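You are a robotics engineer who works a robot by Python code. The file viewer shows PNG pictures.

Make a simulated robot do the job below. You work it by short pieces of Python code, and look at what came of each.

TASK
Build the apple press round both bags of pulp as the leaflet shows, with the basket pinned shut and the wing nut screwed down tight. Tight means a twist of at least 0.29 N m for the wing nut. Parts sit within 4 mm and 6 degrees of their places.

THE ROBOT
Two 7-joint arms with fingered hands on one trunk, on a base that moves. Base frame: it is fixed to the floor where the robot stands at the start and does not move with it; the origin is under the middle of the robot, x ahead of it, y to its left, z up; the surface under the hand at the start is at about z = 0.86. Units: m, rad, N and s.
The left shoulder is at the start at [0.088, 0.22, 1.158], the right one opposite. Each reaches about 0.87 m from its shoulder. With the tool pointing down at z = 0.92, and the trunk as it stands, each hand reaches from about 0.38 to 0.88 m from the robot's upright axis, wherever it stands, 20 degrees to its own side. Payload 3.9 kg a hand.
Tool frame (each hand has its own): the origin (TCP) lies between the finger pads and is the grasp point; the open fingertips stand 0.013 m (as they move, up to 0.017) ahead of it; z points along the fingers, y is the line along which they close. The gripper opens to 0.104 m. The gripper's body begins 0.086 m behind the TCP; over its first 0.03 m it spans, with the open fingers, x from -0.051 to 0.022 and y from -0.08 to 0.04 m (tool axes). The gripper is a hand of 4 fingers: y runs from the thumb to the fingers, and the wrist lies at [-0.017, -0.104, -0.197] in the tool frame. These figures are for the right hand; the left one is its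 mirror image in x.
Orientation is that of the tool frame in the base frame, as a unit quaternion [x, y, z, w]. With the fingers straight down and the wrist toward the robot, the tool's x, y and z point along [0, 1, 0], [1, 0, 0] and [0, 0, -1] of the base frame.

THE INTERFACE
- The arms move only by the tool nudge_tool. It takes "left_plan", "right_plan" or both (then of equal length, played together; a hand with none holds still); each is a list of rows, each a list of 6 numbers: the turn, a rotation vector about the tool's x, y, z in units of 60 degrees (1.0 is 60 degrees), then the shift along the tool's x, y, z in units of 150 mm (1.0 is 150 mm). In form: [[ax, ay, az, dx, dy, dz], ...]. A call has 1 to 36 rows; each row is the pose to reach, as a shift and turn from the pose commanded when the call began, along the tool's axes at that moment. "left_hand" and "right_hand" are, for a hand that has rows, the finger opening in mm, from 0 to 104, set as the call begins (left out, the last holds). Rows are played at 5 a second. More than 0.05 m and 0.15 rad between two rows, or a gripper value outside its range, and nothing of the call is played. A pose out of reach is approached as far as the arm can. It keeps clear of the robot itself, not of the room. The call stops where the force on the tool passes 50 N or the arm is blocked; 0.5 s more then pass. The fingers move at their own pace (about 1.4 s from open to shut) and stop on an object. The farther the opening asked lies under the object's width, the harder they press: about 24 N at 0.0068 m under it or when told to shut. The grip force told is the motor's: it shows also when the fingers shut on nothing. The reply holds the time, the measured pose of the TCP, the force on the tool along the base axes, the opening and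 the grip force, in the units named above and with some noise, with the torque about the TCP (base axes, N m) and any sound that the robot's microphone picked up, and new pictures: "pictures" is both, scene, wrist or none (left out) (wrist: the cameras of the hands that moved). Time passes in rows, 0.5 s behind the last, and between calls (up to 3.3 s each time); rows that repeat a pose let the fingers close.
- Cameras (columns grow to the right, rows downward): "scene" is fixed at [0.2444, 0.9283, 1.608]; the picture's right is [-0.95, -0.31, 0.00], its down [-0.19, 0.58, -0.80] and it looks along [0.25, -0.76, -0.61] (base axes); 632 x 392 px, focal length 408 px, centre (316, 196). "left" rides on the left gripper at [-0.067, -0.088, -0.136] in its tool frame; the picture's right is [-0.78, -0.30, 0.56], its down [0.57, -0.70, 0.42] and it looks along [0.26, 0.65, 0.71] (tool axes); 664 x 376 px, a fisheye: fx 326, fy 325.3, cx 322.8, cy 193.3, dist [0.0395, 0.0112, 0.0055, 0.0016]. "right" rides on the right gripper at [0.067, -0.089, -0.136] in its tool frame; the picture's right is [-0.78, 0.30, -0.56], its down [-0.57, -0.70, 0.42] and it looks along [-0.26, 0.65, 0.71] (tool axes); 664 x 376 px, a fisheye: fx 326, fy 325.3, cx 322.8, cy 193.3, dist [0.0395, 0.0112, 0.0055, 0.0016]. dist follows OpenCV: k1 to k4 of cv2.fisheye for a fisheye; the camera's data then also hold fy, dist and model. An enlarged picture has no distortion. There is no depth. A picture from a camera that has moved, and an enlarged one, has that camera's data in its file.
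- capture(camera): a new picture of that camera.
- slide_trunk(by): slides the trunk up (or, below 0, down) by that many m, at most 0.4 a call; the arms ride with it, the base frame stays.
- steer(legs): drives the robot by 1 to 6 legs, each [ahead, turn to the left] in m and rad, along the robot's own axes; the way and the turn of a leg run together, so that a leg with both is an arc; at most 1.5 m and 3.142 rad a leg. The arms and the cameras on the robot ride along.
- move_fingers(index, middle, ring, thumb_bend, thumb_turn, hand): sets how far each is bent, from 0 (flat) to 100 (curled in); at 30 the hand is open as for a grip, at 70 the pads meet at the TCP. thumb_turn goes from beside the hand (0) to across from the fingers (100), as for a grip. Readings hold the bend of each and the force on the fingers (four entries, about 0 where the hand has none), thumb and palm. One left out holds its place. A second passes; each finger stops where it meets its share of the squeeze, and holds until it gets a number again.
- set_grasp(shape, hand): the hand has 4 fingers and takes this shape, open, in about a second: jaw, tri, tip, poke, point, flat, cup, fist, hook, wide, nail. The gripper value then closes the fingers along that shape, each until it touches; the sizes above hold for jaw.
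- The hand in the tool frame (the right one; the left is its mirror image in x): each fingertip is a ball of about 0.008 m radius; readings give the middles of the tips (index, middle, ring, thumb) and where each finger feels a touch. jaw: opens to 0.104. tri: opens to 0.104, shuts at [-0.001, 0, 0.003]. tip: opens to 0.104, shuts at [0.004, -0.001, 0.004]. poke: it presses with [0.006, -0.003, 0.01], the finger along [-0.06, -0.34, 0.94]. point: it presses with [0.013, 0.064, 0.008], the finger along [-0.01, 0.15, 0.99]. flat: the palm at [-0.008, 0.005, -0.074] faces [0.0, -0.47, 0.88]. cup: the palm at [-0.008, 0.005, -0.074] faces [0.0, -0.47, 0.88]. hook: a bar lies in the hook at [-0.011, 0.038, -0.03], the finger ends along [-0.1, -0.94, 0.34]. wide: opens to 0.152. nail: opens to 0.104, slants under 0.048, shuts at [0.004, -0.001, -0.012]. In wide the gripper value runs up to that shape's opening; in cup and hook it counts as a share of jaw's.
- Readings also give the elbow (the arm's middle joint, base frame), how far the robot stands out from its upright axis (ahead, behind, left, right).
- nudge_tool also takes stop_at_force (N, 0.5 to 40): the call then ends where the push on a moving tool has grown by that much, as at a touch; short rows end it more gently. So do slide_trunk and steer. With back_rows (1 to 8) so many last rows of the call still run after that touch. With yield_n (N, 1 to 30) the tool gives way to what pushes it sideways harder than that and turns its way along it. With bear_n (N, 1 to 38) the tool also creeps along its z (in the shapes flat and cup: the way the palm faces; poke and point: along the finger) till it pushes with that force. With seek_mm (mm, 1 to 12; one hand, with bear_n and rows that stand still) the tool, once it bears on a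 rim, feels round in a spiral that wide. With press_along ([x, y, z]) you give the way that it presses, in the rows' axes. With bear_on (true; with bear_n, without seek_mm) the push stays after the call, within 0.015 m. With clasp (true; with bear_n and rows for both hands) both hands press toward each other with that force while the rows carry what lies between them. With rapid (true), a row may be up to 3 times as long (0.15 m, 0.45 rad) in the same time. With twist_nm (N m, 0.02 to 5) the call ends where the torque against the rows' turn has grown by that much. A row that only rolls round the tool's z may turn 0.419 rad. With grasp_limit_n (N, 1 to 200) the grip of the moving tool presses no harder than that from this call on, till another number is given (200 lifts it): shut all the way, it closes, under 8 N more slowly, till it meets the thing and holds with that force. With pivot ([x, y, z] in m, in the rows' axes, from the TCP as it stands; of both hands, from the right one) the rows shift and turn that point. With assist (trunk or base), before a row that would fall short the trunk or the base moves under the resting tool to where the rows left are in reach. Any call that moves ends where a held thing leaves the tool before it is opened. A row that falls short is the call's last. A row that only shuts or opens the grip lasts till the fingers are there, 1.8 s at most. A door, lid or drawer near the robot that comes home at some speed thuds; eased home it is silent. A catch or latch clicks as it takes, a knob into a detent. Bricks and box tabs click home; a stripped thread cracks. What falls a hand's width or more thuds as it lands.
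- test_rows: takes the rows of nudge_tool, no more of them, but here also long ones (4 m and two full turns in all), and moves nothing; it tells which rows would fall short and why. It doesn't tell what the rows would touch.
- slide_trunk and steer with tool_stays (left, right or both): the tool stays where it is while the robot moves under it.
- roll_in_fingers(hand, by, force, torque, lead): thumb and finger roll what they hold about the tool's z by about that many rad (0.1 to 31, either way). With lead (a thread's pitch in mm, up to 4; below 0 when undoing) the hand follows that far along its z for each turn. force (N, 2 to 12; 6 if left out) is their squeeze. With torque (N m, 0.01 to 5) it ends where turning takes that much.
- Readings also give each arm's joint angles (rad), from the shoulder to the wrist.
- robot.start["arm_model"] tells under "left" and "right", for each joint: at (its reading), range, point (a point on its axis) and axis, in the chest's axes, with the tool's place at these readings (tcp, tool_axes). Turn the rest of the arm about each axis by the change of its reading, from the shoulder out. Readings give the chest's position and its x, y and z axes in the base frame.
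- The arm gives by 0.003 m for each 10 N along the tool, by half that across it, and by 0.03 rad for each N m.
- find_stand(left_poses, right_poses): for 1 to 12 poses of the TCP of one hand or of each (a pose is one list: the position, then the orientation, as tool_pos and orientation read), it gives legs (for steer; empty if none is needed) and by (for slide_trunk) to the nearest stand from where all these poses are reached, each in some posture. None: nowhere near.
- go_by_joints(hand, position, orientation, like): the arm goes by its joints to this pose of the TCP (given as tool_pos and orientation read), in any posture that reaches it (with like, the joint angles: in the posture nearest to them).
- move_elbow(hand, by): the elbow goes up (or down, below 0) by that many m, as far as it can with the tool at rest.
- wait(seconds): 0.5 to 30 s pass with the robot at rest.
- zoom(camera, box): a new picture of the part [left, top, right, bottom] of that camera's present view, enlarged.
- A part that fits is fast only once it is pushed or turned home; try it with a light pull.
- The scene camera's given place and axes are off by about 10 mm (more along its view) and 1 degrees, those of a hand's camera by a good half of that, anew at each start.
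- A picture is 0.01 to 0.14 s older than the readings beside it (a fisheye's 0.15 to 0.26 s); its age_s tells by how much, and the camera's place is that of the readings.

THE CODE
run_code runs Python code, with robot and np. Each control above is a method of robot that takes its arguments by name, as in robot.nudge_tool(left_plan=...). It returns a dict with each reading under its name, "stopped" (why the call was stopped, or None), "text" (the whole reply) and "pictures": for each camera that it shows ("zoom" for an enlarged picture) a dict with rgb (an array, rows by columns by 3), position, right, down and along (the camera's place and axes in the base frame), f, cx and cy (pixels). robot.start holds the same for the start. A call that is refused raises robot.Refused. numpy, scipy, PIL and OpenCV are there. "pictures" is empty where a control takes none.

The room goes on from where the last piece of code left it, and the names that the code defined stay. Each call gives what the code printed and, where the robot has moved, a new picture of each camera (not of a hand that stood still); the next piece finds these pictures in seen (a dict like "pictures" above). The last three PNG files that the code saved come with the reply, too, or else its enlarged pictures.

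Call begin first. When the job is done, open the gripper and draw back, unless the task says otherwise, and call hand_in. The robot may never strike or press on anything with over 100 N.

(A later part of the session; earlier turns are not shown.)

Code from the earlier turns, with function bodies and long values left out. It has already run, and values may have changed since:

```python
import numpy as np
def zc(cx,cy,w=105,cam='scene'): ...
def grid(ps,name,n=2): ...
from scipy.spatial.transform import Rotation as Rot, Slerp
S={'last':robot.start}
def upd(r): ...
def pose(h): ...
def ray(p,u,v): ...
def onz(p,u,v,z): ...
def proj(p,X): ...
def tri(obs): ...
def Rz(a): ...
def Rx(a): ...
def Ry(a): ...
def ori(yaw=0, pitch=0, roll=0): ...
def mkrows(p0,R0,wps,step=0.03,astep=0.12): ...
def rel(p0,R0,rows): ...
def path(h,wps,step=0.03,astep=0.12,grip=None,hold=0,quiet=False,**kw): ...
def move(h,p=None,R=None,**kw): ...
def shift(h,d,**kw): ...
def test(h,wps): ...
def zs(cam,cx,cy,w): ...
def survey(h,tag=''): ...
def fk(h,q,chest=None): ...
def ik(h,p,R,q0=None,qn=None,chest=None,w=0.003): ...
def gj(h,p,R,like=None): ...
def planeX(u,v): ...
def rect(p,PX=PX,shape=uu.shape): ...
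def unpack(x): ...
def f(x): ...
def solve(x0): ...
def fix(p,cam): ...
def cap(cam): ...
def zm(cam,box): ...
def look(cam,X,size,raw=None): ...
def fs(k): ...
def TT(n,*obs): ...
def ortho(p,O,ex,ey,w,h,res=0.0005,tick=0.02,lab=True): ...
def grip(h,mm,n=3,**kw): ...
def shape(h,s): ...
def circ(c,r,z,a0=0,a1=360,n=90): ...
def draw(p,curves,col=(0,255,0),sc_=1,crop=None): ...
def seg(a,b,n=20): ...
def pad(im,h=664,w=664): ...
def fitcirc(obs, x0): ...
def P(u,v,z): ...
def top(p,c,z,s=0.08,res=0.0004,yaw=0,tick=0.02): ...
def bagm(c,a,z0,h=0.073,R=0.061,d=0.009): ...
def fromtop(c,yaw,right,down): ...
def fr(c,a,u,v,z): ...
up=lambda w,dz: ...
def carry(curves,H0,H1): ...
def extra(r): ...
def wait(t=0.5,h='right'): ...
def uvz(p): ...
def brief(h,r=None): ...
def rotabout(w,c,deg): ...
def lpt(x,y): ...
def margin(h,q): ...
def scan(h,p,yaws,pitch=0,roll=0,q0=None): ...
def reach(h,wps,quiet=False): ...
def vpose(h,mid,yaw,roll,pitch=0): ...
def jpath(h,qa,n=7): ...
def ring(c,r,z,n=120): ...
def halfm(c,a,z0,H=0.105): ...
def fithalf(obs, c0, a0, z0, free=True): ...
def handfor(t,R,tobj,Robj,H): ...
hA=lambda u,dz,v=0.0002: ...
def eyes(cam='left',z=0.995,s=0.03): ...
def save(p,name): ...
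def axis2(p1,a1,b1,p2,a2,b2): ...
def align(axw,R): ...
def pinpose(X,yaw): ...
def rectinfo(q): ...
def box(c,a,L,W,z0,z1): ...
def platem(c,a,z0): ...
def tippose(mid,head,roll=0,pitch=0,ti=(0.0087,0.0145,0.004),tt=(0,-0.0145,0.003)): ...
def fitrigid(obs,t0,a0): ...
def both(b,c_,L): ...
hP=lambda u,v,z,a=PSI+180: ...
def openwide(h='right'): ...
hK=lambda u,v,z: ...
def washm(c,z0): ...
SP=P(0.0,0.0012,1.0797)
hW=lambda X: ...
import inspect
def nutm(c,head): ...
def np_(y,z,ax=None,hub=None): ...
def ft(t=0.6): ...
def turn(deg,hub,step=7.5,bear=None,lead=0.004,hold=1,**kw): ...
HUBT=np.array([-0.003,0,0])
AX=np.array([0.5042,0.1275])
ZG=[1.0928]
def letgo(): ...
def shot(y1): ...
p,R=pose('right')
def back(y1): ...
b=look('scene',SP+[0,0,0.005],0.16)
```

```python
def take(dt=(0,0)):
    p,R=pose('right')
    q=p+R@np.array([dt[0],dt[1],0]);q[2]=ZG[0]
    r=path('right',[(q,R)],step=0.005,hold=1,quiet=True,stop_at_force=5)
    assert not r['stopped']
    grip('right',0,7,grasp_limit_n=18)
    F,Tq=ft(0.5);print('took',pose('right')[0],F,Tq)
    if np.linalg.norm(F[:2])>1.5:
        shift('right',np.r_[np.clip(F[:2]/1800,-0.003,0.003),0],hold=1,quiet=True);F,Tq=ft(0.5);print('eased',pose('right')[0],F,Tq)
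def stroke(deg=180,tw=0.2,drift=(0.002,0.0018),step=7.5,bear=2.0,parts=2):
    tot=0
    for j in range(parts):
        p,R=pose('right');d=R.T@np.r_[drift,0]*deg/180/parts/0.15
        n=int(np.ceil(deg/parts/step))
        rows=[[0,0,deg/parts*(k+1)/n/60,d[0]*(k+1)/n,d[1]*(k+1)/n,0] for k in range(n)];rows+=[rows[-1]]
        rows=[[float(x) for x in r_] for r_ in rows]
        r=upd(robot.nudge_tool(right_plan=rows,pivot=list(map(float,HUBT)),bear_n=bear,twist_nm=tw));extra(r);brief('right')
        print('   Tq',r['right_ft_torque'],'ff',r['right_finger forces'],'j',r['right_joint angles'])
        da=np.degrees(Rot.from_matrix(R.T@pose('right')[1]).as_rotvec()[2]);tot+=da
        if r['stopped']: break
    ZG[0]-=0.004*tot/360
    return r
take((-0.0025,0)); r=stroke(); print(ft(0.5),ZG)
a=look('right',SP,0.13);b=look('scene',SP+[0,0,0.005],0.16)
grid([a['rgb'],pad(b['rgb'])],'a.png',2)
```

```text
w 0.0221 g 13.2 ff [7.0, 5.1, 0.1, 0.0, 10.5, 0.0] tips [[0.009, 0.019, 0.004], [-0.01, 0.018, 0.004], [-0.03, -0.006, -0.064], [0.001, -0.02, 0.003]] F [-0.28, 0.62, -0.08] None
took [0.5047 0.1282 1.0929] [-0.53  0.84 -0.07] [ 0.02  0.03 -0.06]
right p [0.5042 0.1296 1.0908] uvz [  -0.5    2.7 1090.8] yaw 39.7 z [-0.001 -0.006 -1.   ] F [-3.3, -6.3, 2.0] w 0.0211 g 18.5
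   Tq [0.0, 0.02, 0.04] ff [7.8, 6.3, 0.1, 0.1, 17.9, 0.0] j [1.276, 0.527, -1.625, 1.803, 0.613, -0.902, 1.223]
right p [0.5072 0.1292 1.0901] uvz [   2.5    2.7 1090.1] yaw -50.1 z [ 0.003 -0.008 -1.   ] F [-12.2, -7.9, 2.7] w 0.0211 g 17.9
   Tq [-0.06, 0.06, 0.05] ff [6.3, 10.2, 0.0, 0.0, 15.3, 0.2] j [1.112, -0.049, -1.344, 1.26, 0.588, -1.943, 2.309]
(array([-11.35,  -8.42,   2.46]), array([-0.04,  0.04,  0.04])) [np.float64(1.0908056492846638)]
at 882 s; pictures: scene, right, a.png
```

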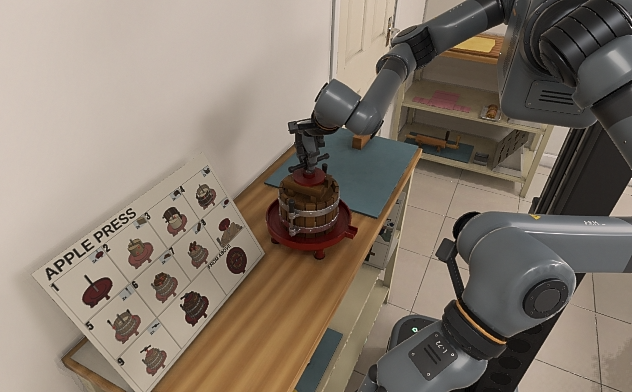

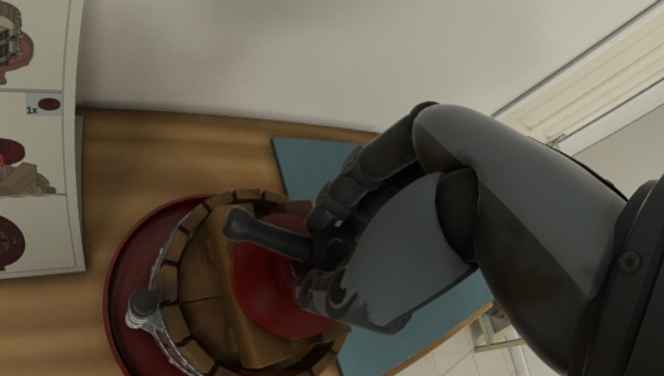

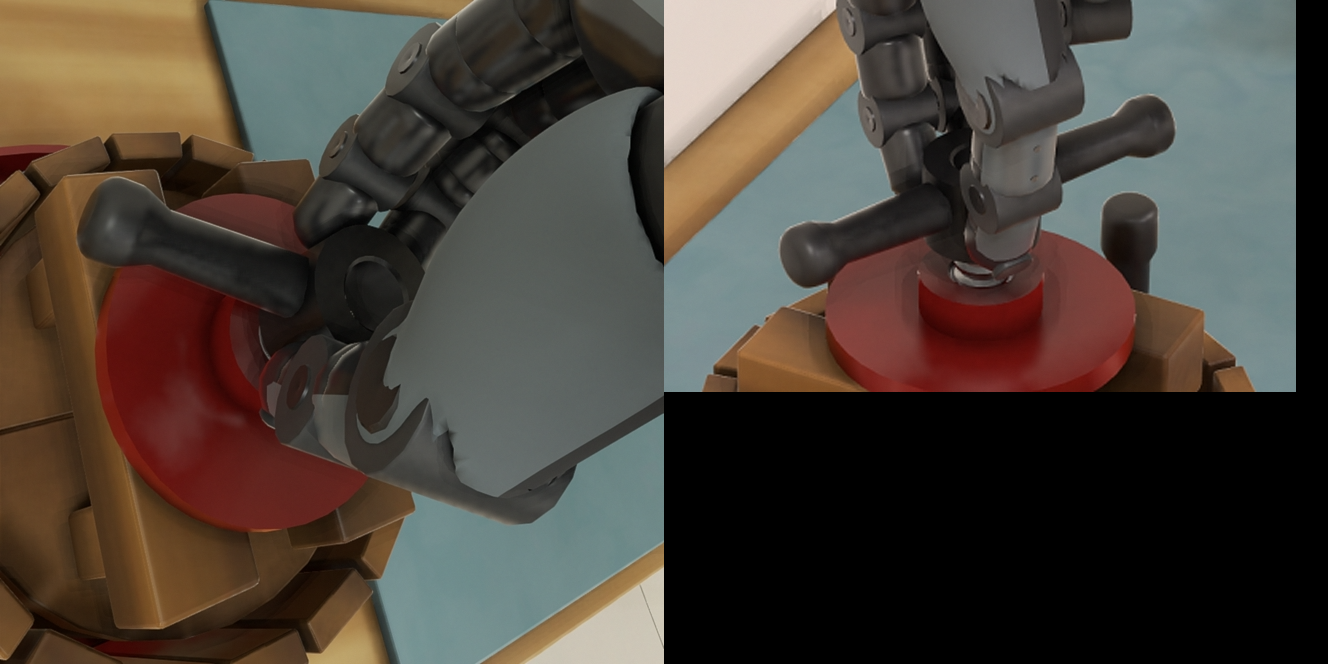

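```python
for i in range(3):
    F,Tq=ft(0.5);print(pose('right')[0],F,Tq)
    if np.linalg.norm(F[:2])<1.5: break
    shift('right',np.r_[F[:2]/3500,0.0004 if F[2]>1 else 0],step=0.002,hold=1,quiet=True)
F,Tq=ft(0.5);print(pose('right')[0],F,Tq)
H=pose('right');a=look('right',np.r_[AX,ZG[0]+0.003],0.15)
im0=np.clip(255*(top(a,H[0],ZG[0]+0.007,s=0.06,res=0.0002,yaw=-140,tick=0.01)/255.)**0.7,0,255)
letgo(); back(130); brief('right'); print(S['last']['right_joint angles'])
b=look('scene',SP+[0,0,0.005],0.16)
grid([pad(im0),pad(shot(130)),pad(b['rgb'])],'a.png',3)
```

```text
[0.5072 0.129  1.0901] [-11.66  -8.36   2.54] [-0.07  0.07  0.05]
[0.5072 0.13   1.0896] [-7.35 -5.14  1.29] [-0.07  0.03  0.07]
[0.5067 0.1298 1.0896] [-2.69 -2.05  1.18] [-0.06 -0.02  0.03]
[0.5057 0.1297 1.09  ] [0.88 0.17 1.91] [-0.02 -0.05  0.02]
  w 0.0446 g 0.0 ff [0.0, 0.1, 0.1, 0.0, 0.0, 0.1] tips [[0.009, 0.03, 0.004], [-0.011, 0.03, 0.004], [-0.029, -0.007, -0.053], [0.0, -0.031, 0.003]] F [0.37, 0.27, 0.2] None
right p [0.5044 0.1275 1.1165] uvz [   0.     0.6 1116.5] yaw 130.0 z [ 0.006 -0.004 -1.   ] F [0.9, 0.3, 0.7] w 0.0446 g 0.1
[1.415, 0.34, -1.391, 1.23, 2.103, -1.162, -1.288]
at 896 s; pictures: scene, right, a.png
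```

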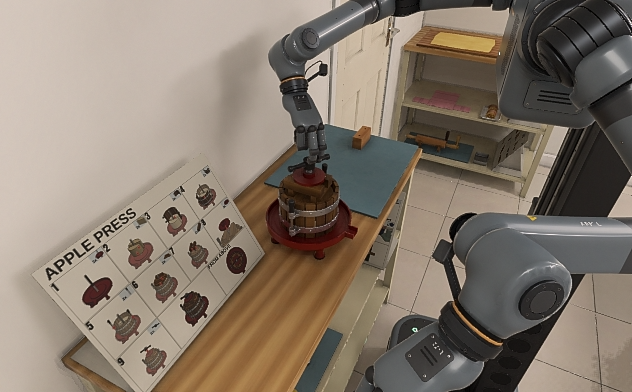

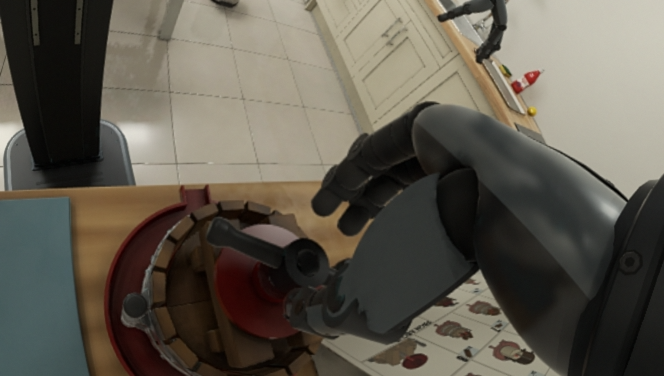

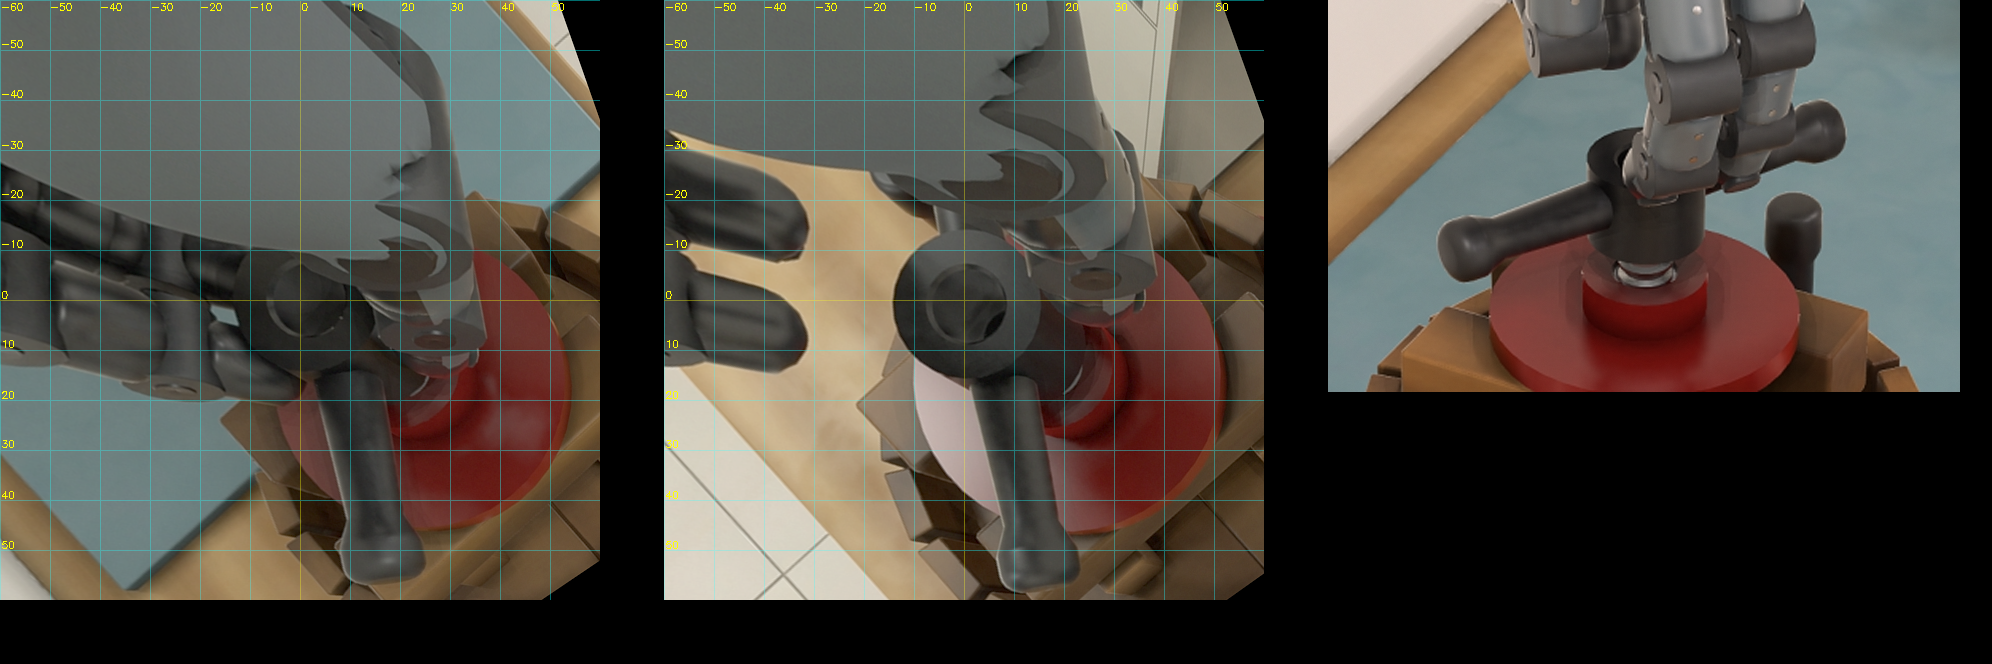

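```python
def take(dt=(0,0),dyaw=0,lim=18):
    p,R=pose('right')
    q=p+R@np.array([dt[0],dt[1],0]);R2=Rz(dyaw)@R
    if abs(dyaw)>1: path('right',[(q,R2)],hold=1,quiet=True)
    q[2]=ZG[0]
    r=path('right',[(q,R2)],step=0.005,hold=1,quiet=True,stop_at_force=5)
    assert not r['stopped']
    grip('right',0,8,grasp_limit_n=lim)
    F,Tq=ft(0.5);print('took',pose('right')[0],F,Tq)
    if np.linalg.norm(F[:2])>1.5:
        shift('right',np.r_[np.clip(F[:2]/1800,-0.003,0.003),0],hold=1,quiet=True);F,Tq=ft(0.5);print('eased',pose('right')[0],F,Tq)
def stroke(deg=180,tw=0.2,hub=(-0.001,-0.001,0),step=7.5,bear=2.0,parts=4):
    tot=0;F=np.zeros(3)
    for j in range(parts):
        p,R=pose('right');d=R.T@np.r_[np.clip(F[:2]/1700,-0.003,0.003),0]/0.15
        n=int(np.ceil(deg/parts/step))
        rows=[[0,0,deg/parts*(k+1)/n/60,d[0]*(k+1)/n,d[1]*(k+1)/n,0] for k in range(n)];rows+=[rows[-1]]*3
        rows=[[float(x) for x in r_] for r_ in rows]
        r=upd(robot.nudge_tool(right_plan=rows,pivot=list(map(float,hub)),bear_n=bear,twist_nm=tw));extra(r)
        F=np.array(r.get('right_mean force') or r['right_ft_force'])
        p2,R2=pose('right')
        print('  ',p2,'yaw %.1f'%np.degrees(np.arctan2(-R2[0,0],R2[1,0])),'F',F,'Tq',r['right_ft_torque'],'ff',r['right_finger forces'],'w',r['right_width'])
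        tot+=np.degrees(Rot.from_matrix(R.T@R2).as_rotvec()[2])
        if r['stopped']: break
    ZG[0]-=0.004*tot/360
    return r
def cycle(dt,dyaw,deg,y1=130,**kw):
    take(dt,dyaw); r=stroke(deg,**kw)
    if r['stopped']:
        a=look('right',SP,0.13);b=look('scene',SP+[0,0,0.005],0.16)
        grid([a['rgb'],pad(b['rgb'])],'a.png',2);return
    F,Tq=ft(0.5)
    if np.linalg.norm(F[:2])>2: shift('right',np.r_[np.clip(F[:2]/1800,-0.004,0.004),0],hold=1,quiet=True)
    letgo(); back(y1); brief('right'); print(S['last']['right_joint angles'],ZG)
    b=look('scene',SP+[0,0,0.005],0.16)
    grid([pad(shot(y1)),pad(b['rgb'])],'a.png',2)
HUBT=np.array([-0.0015,0,0]);AX=np.array([0.5045,0.1280])
cycle((0.002,-0.0003),10,190)
```

```text
w 0.0207 g 18.0 ff [8.8, 10.2, 0.0, 0.0, 15.7, 0.0] tips [[0.008, 0.018, 0.005], [-0.012, 0.019, 0.004], [-0.03, -0.005, -0.064], [0.0, -0.019, 0.003]] F [-1.39, 0.23, 0.11] None
took [0.5038 0.1253 1.091 ] [-2.86  0.69 -0.4 ] [0.03 0.01 0.02]
eased [0.5023 0.127  1.0906] [ 2.43 -1.6   0.68] [ 0.   -0.01 -0.01]
   [0.5022 0.1275 1.0906] yaw 92.9 F [-1.04 -0.76  1.77] Tq [0.01, -0.01, 0.0] ff [7.6, 8.6, 0.1, 0.0, 15.1, 0.0] w 0.0211
   [0.5035 0.129  1.089 ] yaw 45.3 F [-0.1   1.97  2.  ] Tq [0.02, 0.0, 0.03] ff [10.1, 10.0, 0.0, 0.1, 17.1, 0.0] w 0.0203
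   [0.5031 0.1306 1.0886] yaw -2.1 F [0.56 1.92 2.08] Tq [-0.02, 0.01, 0.04] ff [10.2, 9.9, 0.1, 0.0, 18.2, 0.0] w 0.0206
   [0.5057 0.1289 1.0885] yaw -49.7 F [2.03 2.31 1.4 ] Tq [-0.02, 0.01, 0.05] ff [10.8, 8.9, 0.1, 0.1, 18.4, 0.0] w 0.0202
  w 0.0434 g 0.1 ff [0.0, 0.1, 0.1, 0.0, 0.0, 0.1] tips [[0.01, 0.03, 0.004], [-0.011, 0.03, 0.004], [-0.03, -0.007, -0.054], [0.001, -0.03, 0.003]] F [-0.06, -0.03, 0.52] None
right p [0.5026 0.1269 1.1133] uvz [  -1.7   -0.2 1113.3] yaw 129.9 z [-0.001 -0.003 -1.   ] F [0.3, -0.9, 0.1] w 0.0434 g 0.0
[1.395, 0.333, -1.375, 1.222, 2.086, -1.171, -1.292] [np.float64(1.0886966503564053)]
at 925 s; pictures: scene, a.png
```

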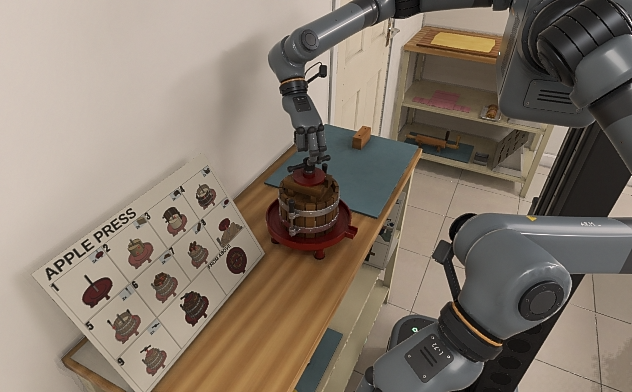

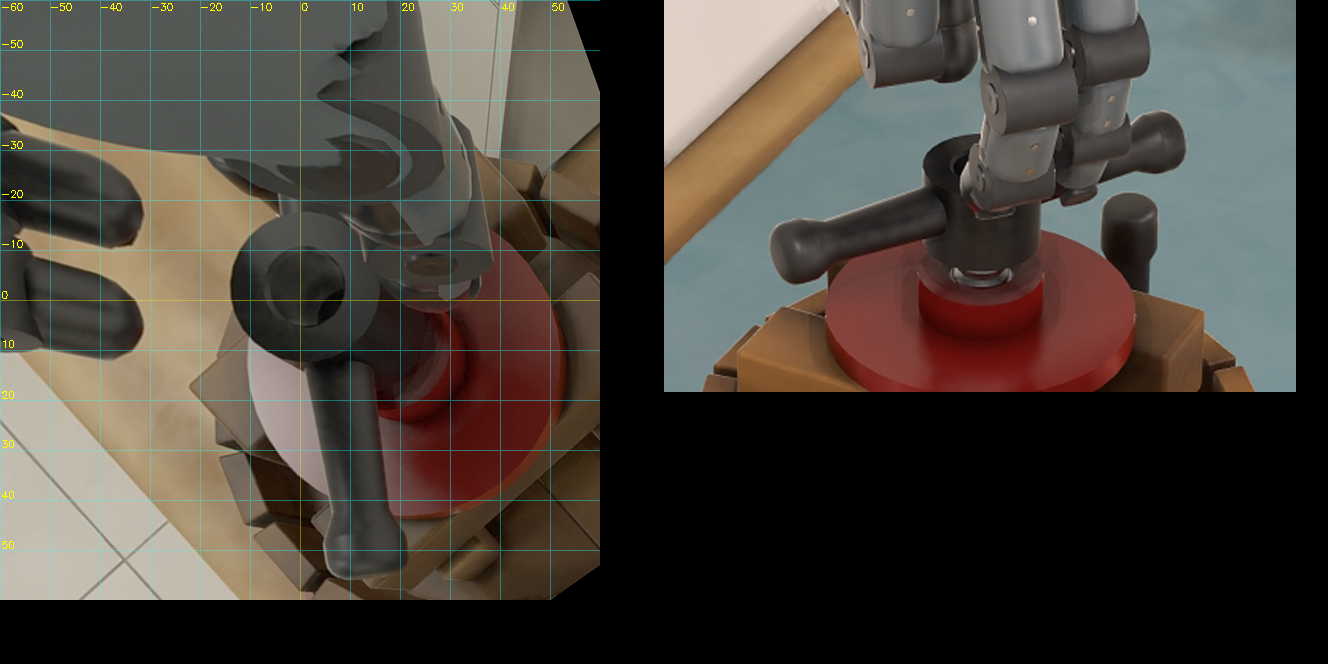

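```python
cycle((-0.0005,-0.0003),7,187,hub=(-0.002,-0.0005,0))
```

```text
w 0.0189 g 17.4 ff [8.3, 9.8, 0.0, 0.0, 17.2, 0.0] tips [[0.008, 0.016, 0.004], [-0.011, 0.018, 0.003], [-0.03, -0.004, -0.064], [-0.0, -0.019, 0.003]] F [-1.08, -0.43, 0.01] None
took [0.5016 0.1262 1.0876] [-2.09 -1.24  0.15] [0.02 0.02 0.01]
eased [0.5015 0.1261 1.0877] [-1.69 -0.86 -0.4 ] [0.01 0.01 0.01]
   [0.5    0.1281 1.0879] yaw 90.8 F [-2.13  1.71  1.38] Tq [0.04, 0.01, 0.07] ff [9.9, 10.6, 0.0, 0.0, 17.4, 0.0] w 0.0191
   [0.5012 0.1315 1.086 ] yaw 43.8 F [1.02 4.03 2.43] Tq [0.03, -0.03, 0.08] ff [9.7, 12.3, 0.1, 0.1, 16.6, 0.0] w 0.0191
   [0.5039 0.1332 1.0853] yaw -3.0 F [1.16 2.59 1.6 ] Tq [0.01, -0.02, 0.02] ff [9.5, 11.6, 0.0, 0.0, 17.4, 0.0] w 0.0192
   [0.5081 0.1329 1.0856] yaw -50.0 F [4.82 0.08 2.16] Tq [-0.01, 0.0, 0.06] ff [10.1, 12.0, 0.0, 0.0, 16.9, 0.0] w 0.0192
  w 0.0436 g 0.0 ff [0.0, 0.1, 0.1, 0.0, 0.0, 0.1] tips [[0.01, 0.03, 0.004], [-0.01, 0.03, 0.004], [-0.03, -0.007, -0.055], [0.001, -0.031, 0.003]] F [0.37, 0.08, 0.67] None
right p [0.5043 0.1274 1.1124] uvz [  -0.1    0.5 1112.4] yaw 129.8 z [-0.002 -0.001 -1.   ] F [0.2, 0.2, 0.3] w 0.0436 g 0.1
[1.356, 0.318, -1.335, 1.206, 2.033, -1.194, -1.288] [np.float64(1.0866184027793202)]
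at 952 s; pictures: scene, a.png
```

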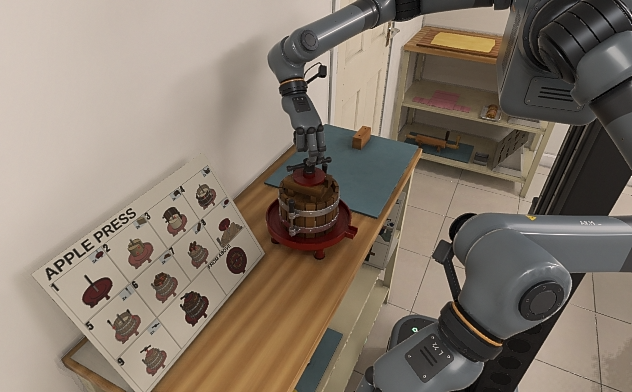

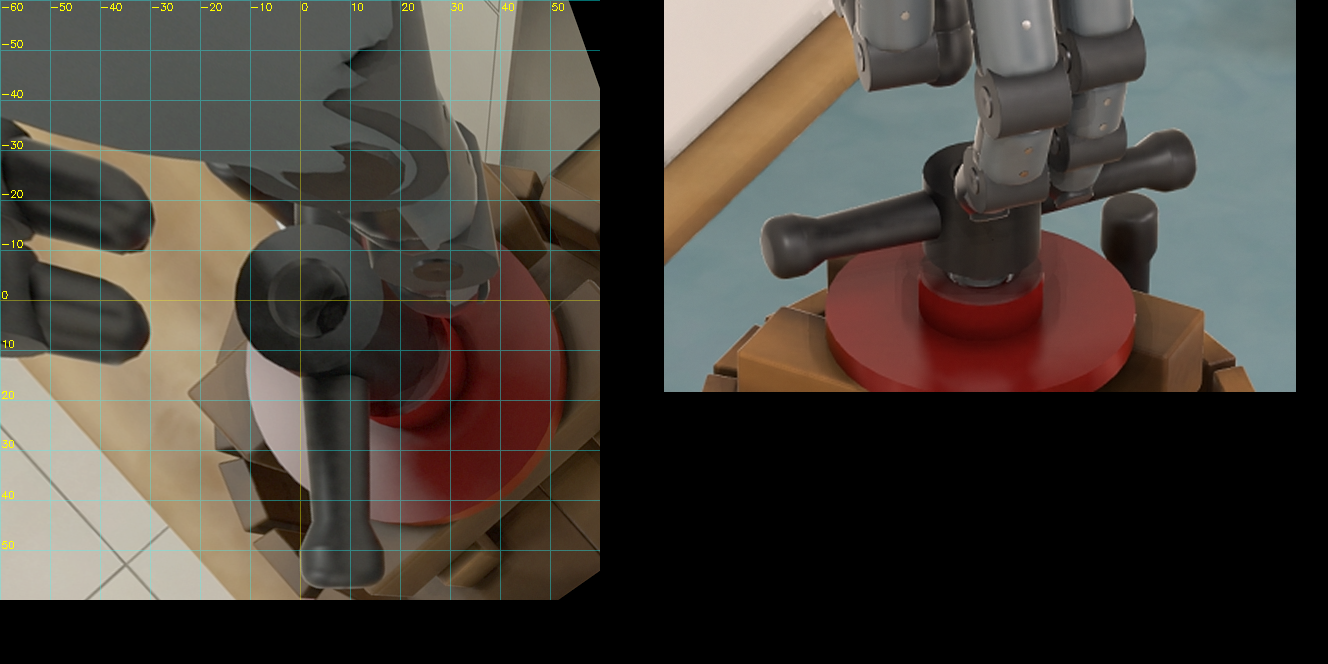

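```python
cycle((0,-0.001),2,184,hub=(-0.002,-0.0005,0))
```

```text
w 0.0218 g 17.9 ff [9.3, 8.3, 0.0, 0.0, 14.9, 0.0] tips [[0.008, 0.019, 0.004], [-0.011, 0.021, 0.004], [-0.03, -0.006, -0.064], [-0.0, -0.018, 0.002]] F [-1.77, 0.57, -0.05] None
took [0.5031 0.1238 1.0853] [-2.99  0.72  0.4 ] [0.03 0.03 0.  ]
eased [0.5039 0.1249 1.0846] [ 1.96 -1.32  0.88] [-0.01  0.03 -0.01]
   [0.5008 0.1267 1.0847] yaw 86.0 F [-2.15 -0.49  1.84] Tq [0.03, 0.03, 0.06] ff [9.2, 8.1, 0.0, 0.0, 16.1, 0.0] w 0.0209
   [0.4999 0.1297 1.0841] yaw 39.9 F [-2.07  3.2   1.49] Tq [0.02, 0.03, 0.09] ff [10.7, 7.9, 0.0, 0.0, 15.3, 0.0] w 0.0208
   [0.5029 0.1321 1.0832] yaw -6.2 F [0.19 4.6  1.79] Tq [0.04, -0.03, 0.03] ff [10.3, 8.3, 0.0, 0.0, 16.4, 0.0] w 0.0212
   [0.5062 0.1322 1.0829] yaw -52.3 F [5.51 3.71 2.07] Tq [-0.02, -0.02, 0.09] ff [11.0, 8.7, 0.0, 0.0, 16.6, 0.2] w 0.0217
  w 0.0444 g 0.1 ff [0.0, 0.0, 0.1, 0.0, 0.1, 0.0] tips [[0.01, 0.03, 0.005], [-0.011, 0.03, 0.004], [-0.031, -0.007, -0.054], [0.0, -0.032, 0.003]] F [0.09, -0.02, 0.46] None
right p [0.5028 0.126  1.1093] uvz [  -1.4   -1.1 1109.3] yaw 130.0 z [-0.001  0.004 -1.   ] F [-0.3, 0.3, -0.5] w 0.0444 g 0.1
[1.379, 0.323, -1.375, 1.206, 2.079, -1.168, -1.307] [np.float64(1.0845692391337953)]
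at 980 s; pictures: scene, right, a.png
```

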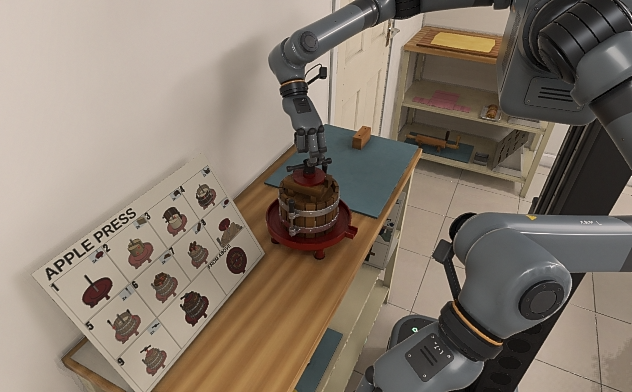

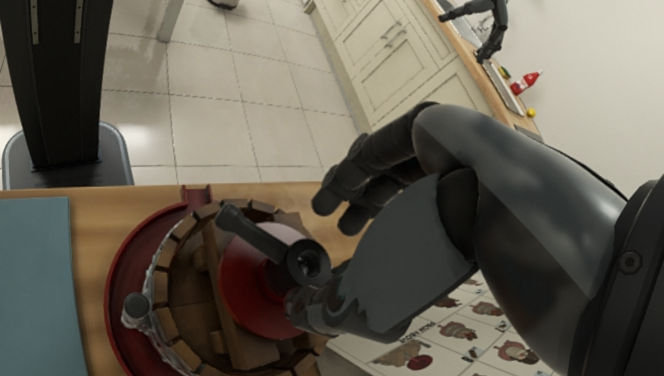

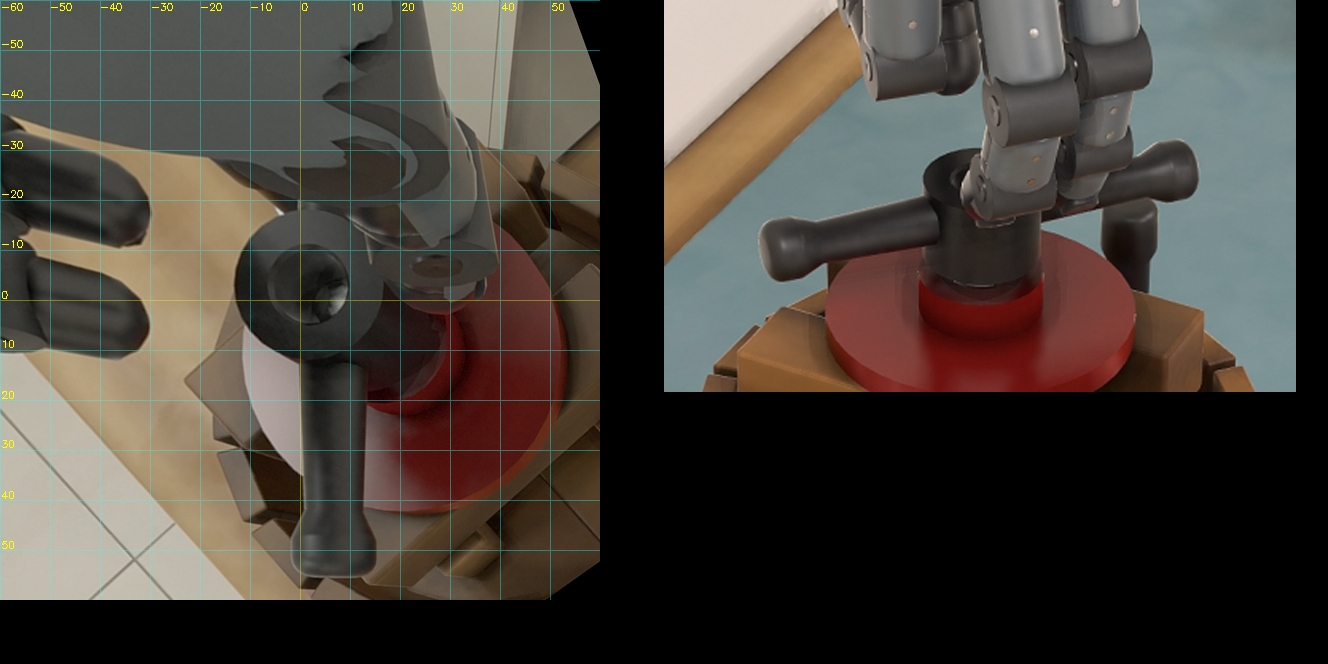

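```python
cycle((-0.0015,0),0,182,hub=(-0.003,0,0))
```

```text
w 0.0213 g 17.7 ff [9.7, 9.0, 0.0, 0.1, 16.8, 0.0] tips [[0.008, 0.018, 0.004], [-0.011, 0.017, 0.004], [-0.03, -0.006, -0.064], [-0.0, -0.02, 0.003]] F [-0.34, 0.4, -0.02] None
took [0.5058 0.1268 1.0845] [-1.35  0.77 -0.23] [ 0.01  0.02 -0.04]
eased [0.5043 0.1282 1.0843] [1.03 0.44 0.43] [ 0.05  0.   -0.01]
   [0.5036 0.1295 1.0839] yaw 84.4 F [ 1.88 -2.53  1.79] Tq [-0.02, 0.02, 0.05] ff [8.6, 8.4, 0.1, 0.0, 17.0, 0.0] w 0.0197
   [0.505  0.129  1.0831] yaw 38.9 F [ 0.3  -3.67  2.08] Tq [-0.02, -0.01, 0.04] ff [8.9, 8.9, 0.1, 0.0, 17.6, 0.1] w 0.0193
   [0.5061 0.1294 1.0826] yaw -6.5 F [-2.64 -2.51  1.76] Tq [-0.01, 0.03, 0.01] ff [9.0, 9.2, 0.0, 0.0, 17.9, 0.0] w 0.0197
   [0.5062 0.1294 1.0817] yaw -52.1 F [-3.59  1.25  1.58] Tq [0.0, -0.02, 0.05] ff [9.6, 8.4, 0.0, 0.0, 17.9, 0.0] w 0.0197
  w 0.0444 g 0.0 ff [0.1, 0.0, 0.0, 0.0, 0.0, 0.0] tips [[0.01, 0.03, 0.004], [-0.011, 0.03, 0.003], [-0.03, -0.008, -0.053], [0.0, -0.031, 0.003]] F [-0.51, 0.64, 0.53] None
right p [0.504  0.1268 1.1087] uvz [  -0.3   -0.1 1108.7] yaw 129.9 z [ 0.001 -0.002 -1.   ] F [-0.2, 0.4, 0.8] w 0.0444 g 0.0
[1.398, 0.321, -1.403, 1.203, 2.103, -1.152, -1.311] [np.float64(1.0825474662855603)]
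at 1005 s; pictures: scene, a.png
```

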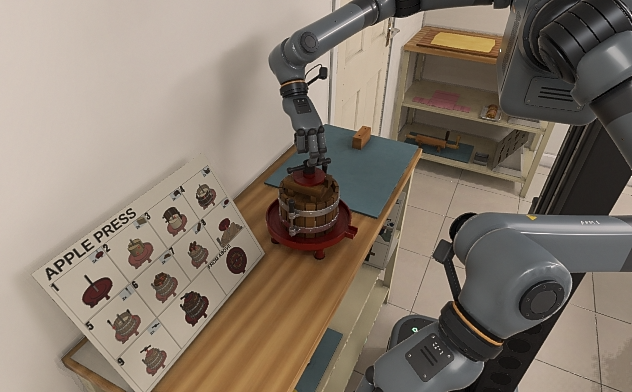

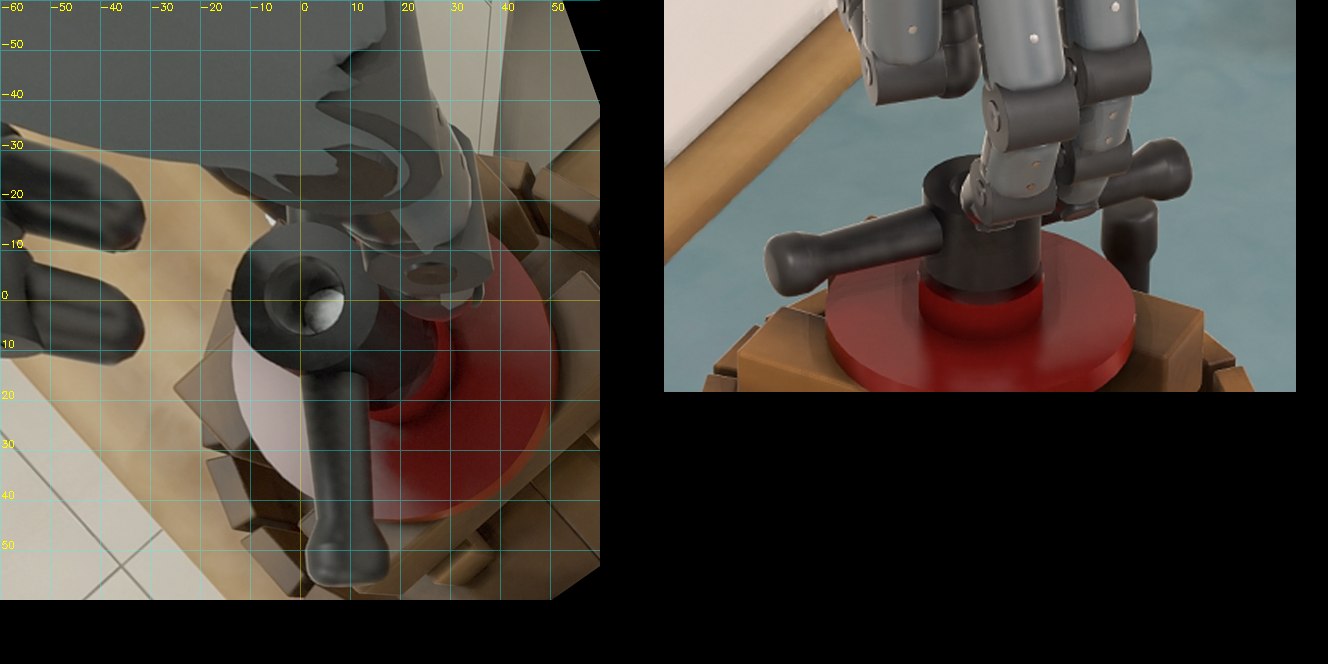

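```python
cycle((0.0005,0),4,186,hub=(-0.0025,0,0))
```

```text
w 0.0197 g 18.0 ff [11.0, 8.8, 0.0, 0.0, 18.0, 0.0] tips [[0.008, 0.018, 0.004], [-0.01, 0.017, 0.004], [-0.03, -0.006, -0.064], [-0.0, -0.022, 0.003]] F [-0.79, -0.07, 0.05] None
took [0.5041 0.1265 1.0799] [-1.62 -0.2   0.36] [ 0.04  0.01 -0.04]
eased [0.5025 0.1268 1.0805] [0.76 0.47 0.36] [ 0.04 -0.07 -0.05]
   [0.5036 0.1292 1.0799] yaw 87.6 F [2.34 0.22 2.1 ] Tq [0.01, -0.01, 0.04] ff [10.6, 9.0, 0.0, 0.1, 16.4, 0.1] w 0.0195
   [0.503  0.1294 1.0795] yaw 40.8 F [ 1.22 -2.33  1.61] Tq [0.0, 0.02, 0.03] ff [11.3, 8.8, 0.0, 0.0, 17.8, 0.0] w 0.0192
   [0.5053 0.131  1.0793] yaw -5.7 F [-1.28 -1.39  2.15] Tq [-0.02, 0.03, 0.05] ff [10.5, 9.4, 0.0, 0.0, 18.4, 0.0] w 0.0197
   [0.5062 0.1282 1.0796] yaw -52.2 F [-2.59  0.29  1.8 ] Tq [-0.02, -0.04, 0.03] ff [10.1, 8.1, 0.0, 0.0, 17.5, 0.0] w 0.0181
  w 0.0445 g 0.1 ff [0.0, 0.1, 0.0, 0.1, 0.0, 0.0] tips [[0.01, 0.03, 0.004], [-0.011, 0.03, 0.004], [-0.031, -0.007, -0.054], [0.0, -0.032, 0.003]] F [-0.3, -0.19, 0.64] None
right p [0.5026 0.1278 1.1076] uvz [  -1.8    0.6 1107.6] yaw 130.1 z [-0.001 -0.003 -1.   ] F [-0.2, 0.6, 0.6] w 0.0445 g 0.0
[1.379, 0.311, -1.377, 1.19, 2.073, -1.173, -1.309] [np.float64(1.0804821792728034)]
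at 1032 s; pictures: scene, a.png
```

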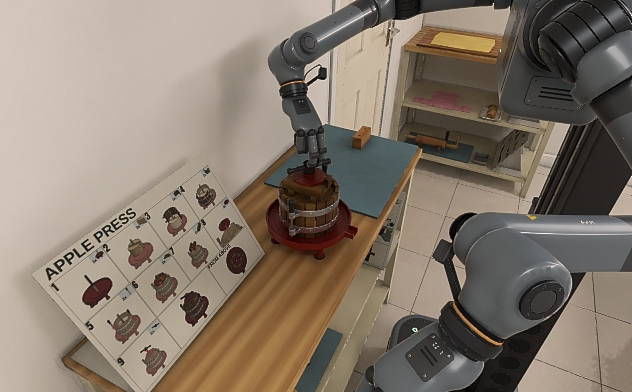

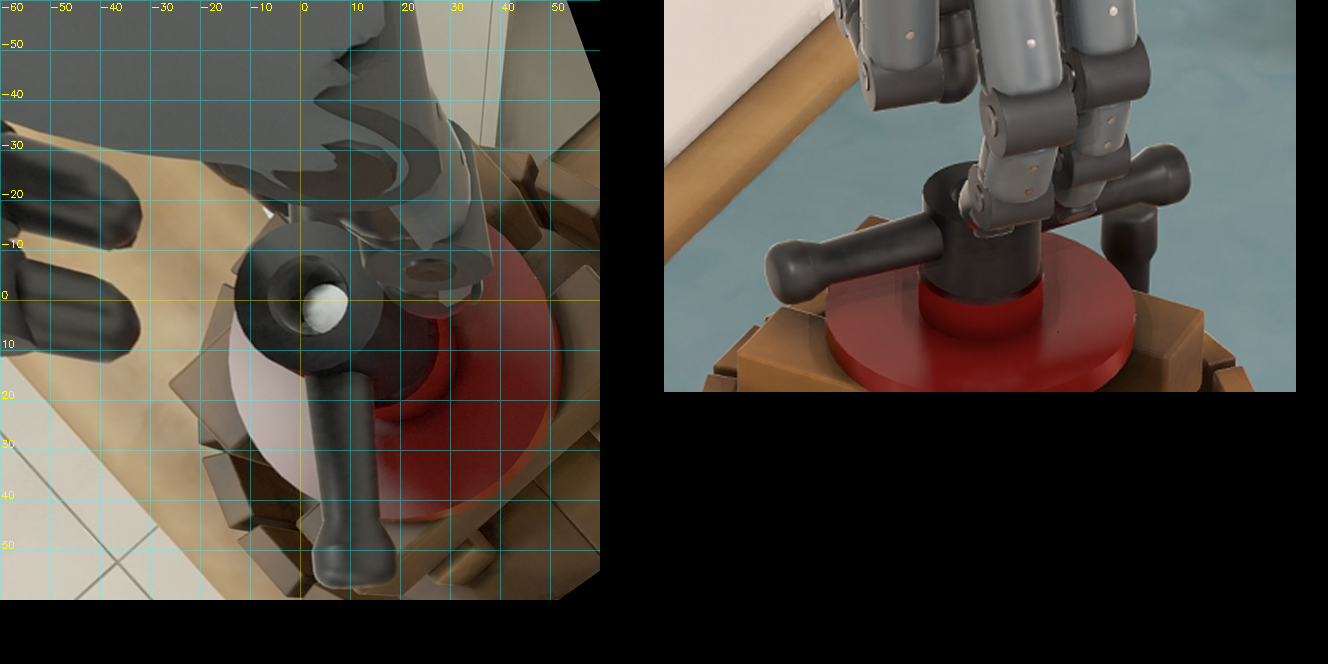

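```python
def tqz():
    r=S['last'];R=pose('right')[1];rr=R@np.array(HUBP);F=np.array(r['right_ft_force'])
    return r['right_ft_torque'][2]-np.cross(rr,F)[2]
HUBP=(-0.002,0,0)
ZG[0]+=0.0005
take((0.0005,0),5)
for j in range(6):
    r=stroke(30,tw=0.15,hub=HUBP,step=3.75,parts=1)
    print('     tq',round(tqz(),3),r['stopped'])
    if r['stopped'] or tqz()>0.15: break
    F=np.array(r['right_mean force'])
    if np.linalg.norm(F[:2])>2: shift('right',np.r_[np.clip(F[:2]/2200,-0.003,0.003),0],hold=0,quiet=True)
a=look('right',SP,0.13);b=look('scene',SP+[0,0,0.005],0.16)
grid([a['rgb'],pad(b['rgb'])],'a.png',2)
```

```text
w 0.0235 g 13.1 ff [5.3, 5.6, 0.1, 0.1, 10.8, 0.0] tips [[0.008, 0.016, 0.004], [-0.01, 0.017, 0.003], [-0.03, -0.007, -0.063], [-0.0, -0.022, 0.002]] F [-0.29, -0.58, 0.01] None
took [0.5017 0.1271 1.0799] [-0.49 -1.37 -0.35] [0.   0.   0.02]
   [0.5017 0.1292 1.0789] yaw 105.4 F [-0.24  0.12  2.25] Tq [-0.01, -0.03, 0.07] ff [7.7, 8.0, 0.0, 0.0, 14.5, 0.0] w 0.0217
     tq 0.071 None
   [0.5028 0.1299 1.0795] yaw 75.1 F [2.74 0.34 2.38] Tq [0.04, -0.03, 0.04] ff [8.3, 9.7, 0.0, 0.1, 15.0, 0.1] w 0.0207
     tq 0.038 None
   [0.5032 0.1305 1.0776] yaw 45.2 F [ 1.96 -0.95  1.97] Tq [-0.01, -0.03, 0.06] ff [8.6, 9.7, 0.0, 0.0, 14.7, 0.1] w 0.0208
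     tq 0.058 None
   [0.5049 0.1304 1.0777] yaw 15.1 F [ 1.07 -0.47  2.61] Tq [0.03, -0.02, 0.04] ff [9.2, 9.7, 0.0, 0.1, 13.8, 0.1] w 0.0221
     tq 0.035 None
   [0.5071 0.1314 1.0774] yaw -15.0 F [ 1.69 -1.12  1.83] Tq [0.04, 0.0, 0.03] ff [10.0, 10.0, 0.0, 0.0, 14.7, 0.1] w 0.022
     tq 0.026 None
   [0.5076 0.1283 1.0765] yaw -44.6 F [-1.43 -1.7   2.2 ] Tq [0.0, -0.02, 0.02] ff [8.1, 9.3, 0.1, 0.1, 15.1, 0.0] w 0.0214
     tq 0.021 None
at 1054 s; pictures: scene, right, a.png
```

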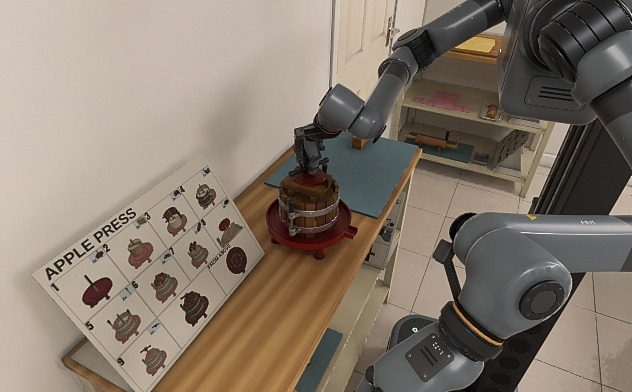

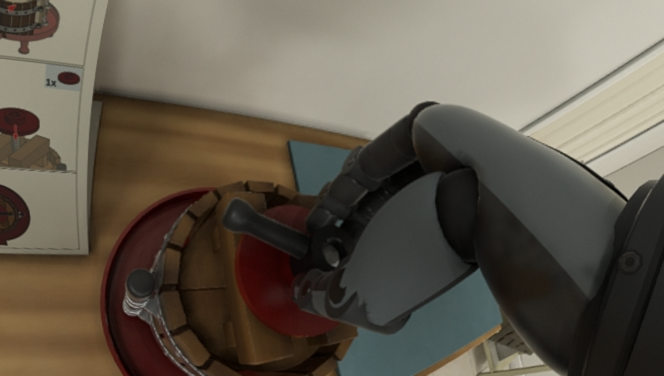

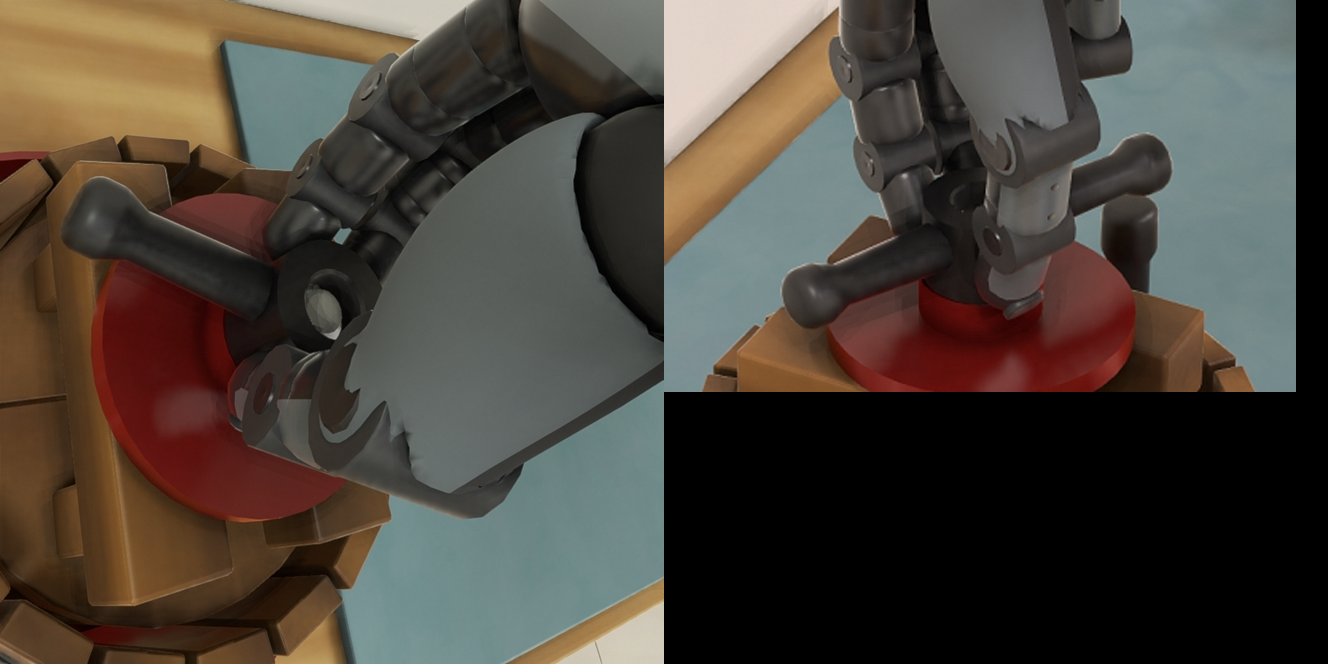

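```python
letgo(); back(145); brief('right'); print(S['last']['right_joint angles'],ZG,S['last']['right_elbow'])
b=look('scene',SP+[0,0,0.005],0.16)
grid([pad(shot(145)),pad(b['rgb'])],'a.png',2)
```

```text
w 0.0436 g 0.1 ff [0.0, 0.1, 0.0, 0.1, 0.0, 0.0] tips [[0.01, 0.03, 0.004], [-0.012, 0.03, 0.004], [-0.03, -0.007, -0.055], [0.001, -0.031, 0.002]] F [-0.08, -0.51, 0.1] None
right p [0.5042 0.1258 1.1062] uvz [   0.1   -1.1 1106.2] yaw 144.9 z [ 0.003 -0.005 -1.   ] F [0.0, -0.1, 0.0] w 0.0436 g 0.1
[1.386, 0.176, -1.335, 0.983, 2.068, -1.386, -1.578] [np.float64(1.0789855038338634)] [0.371, -0.1701, 1.3966]
at 1064 s; pictures: scene, right, a.png
```

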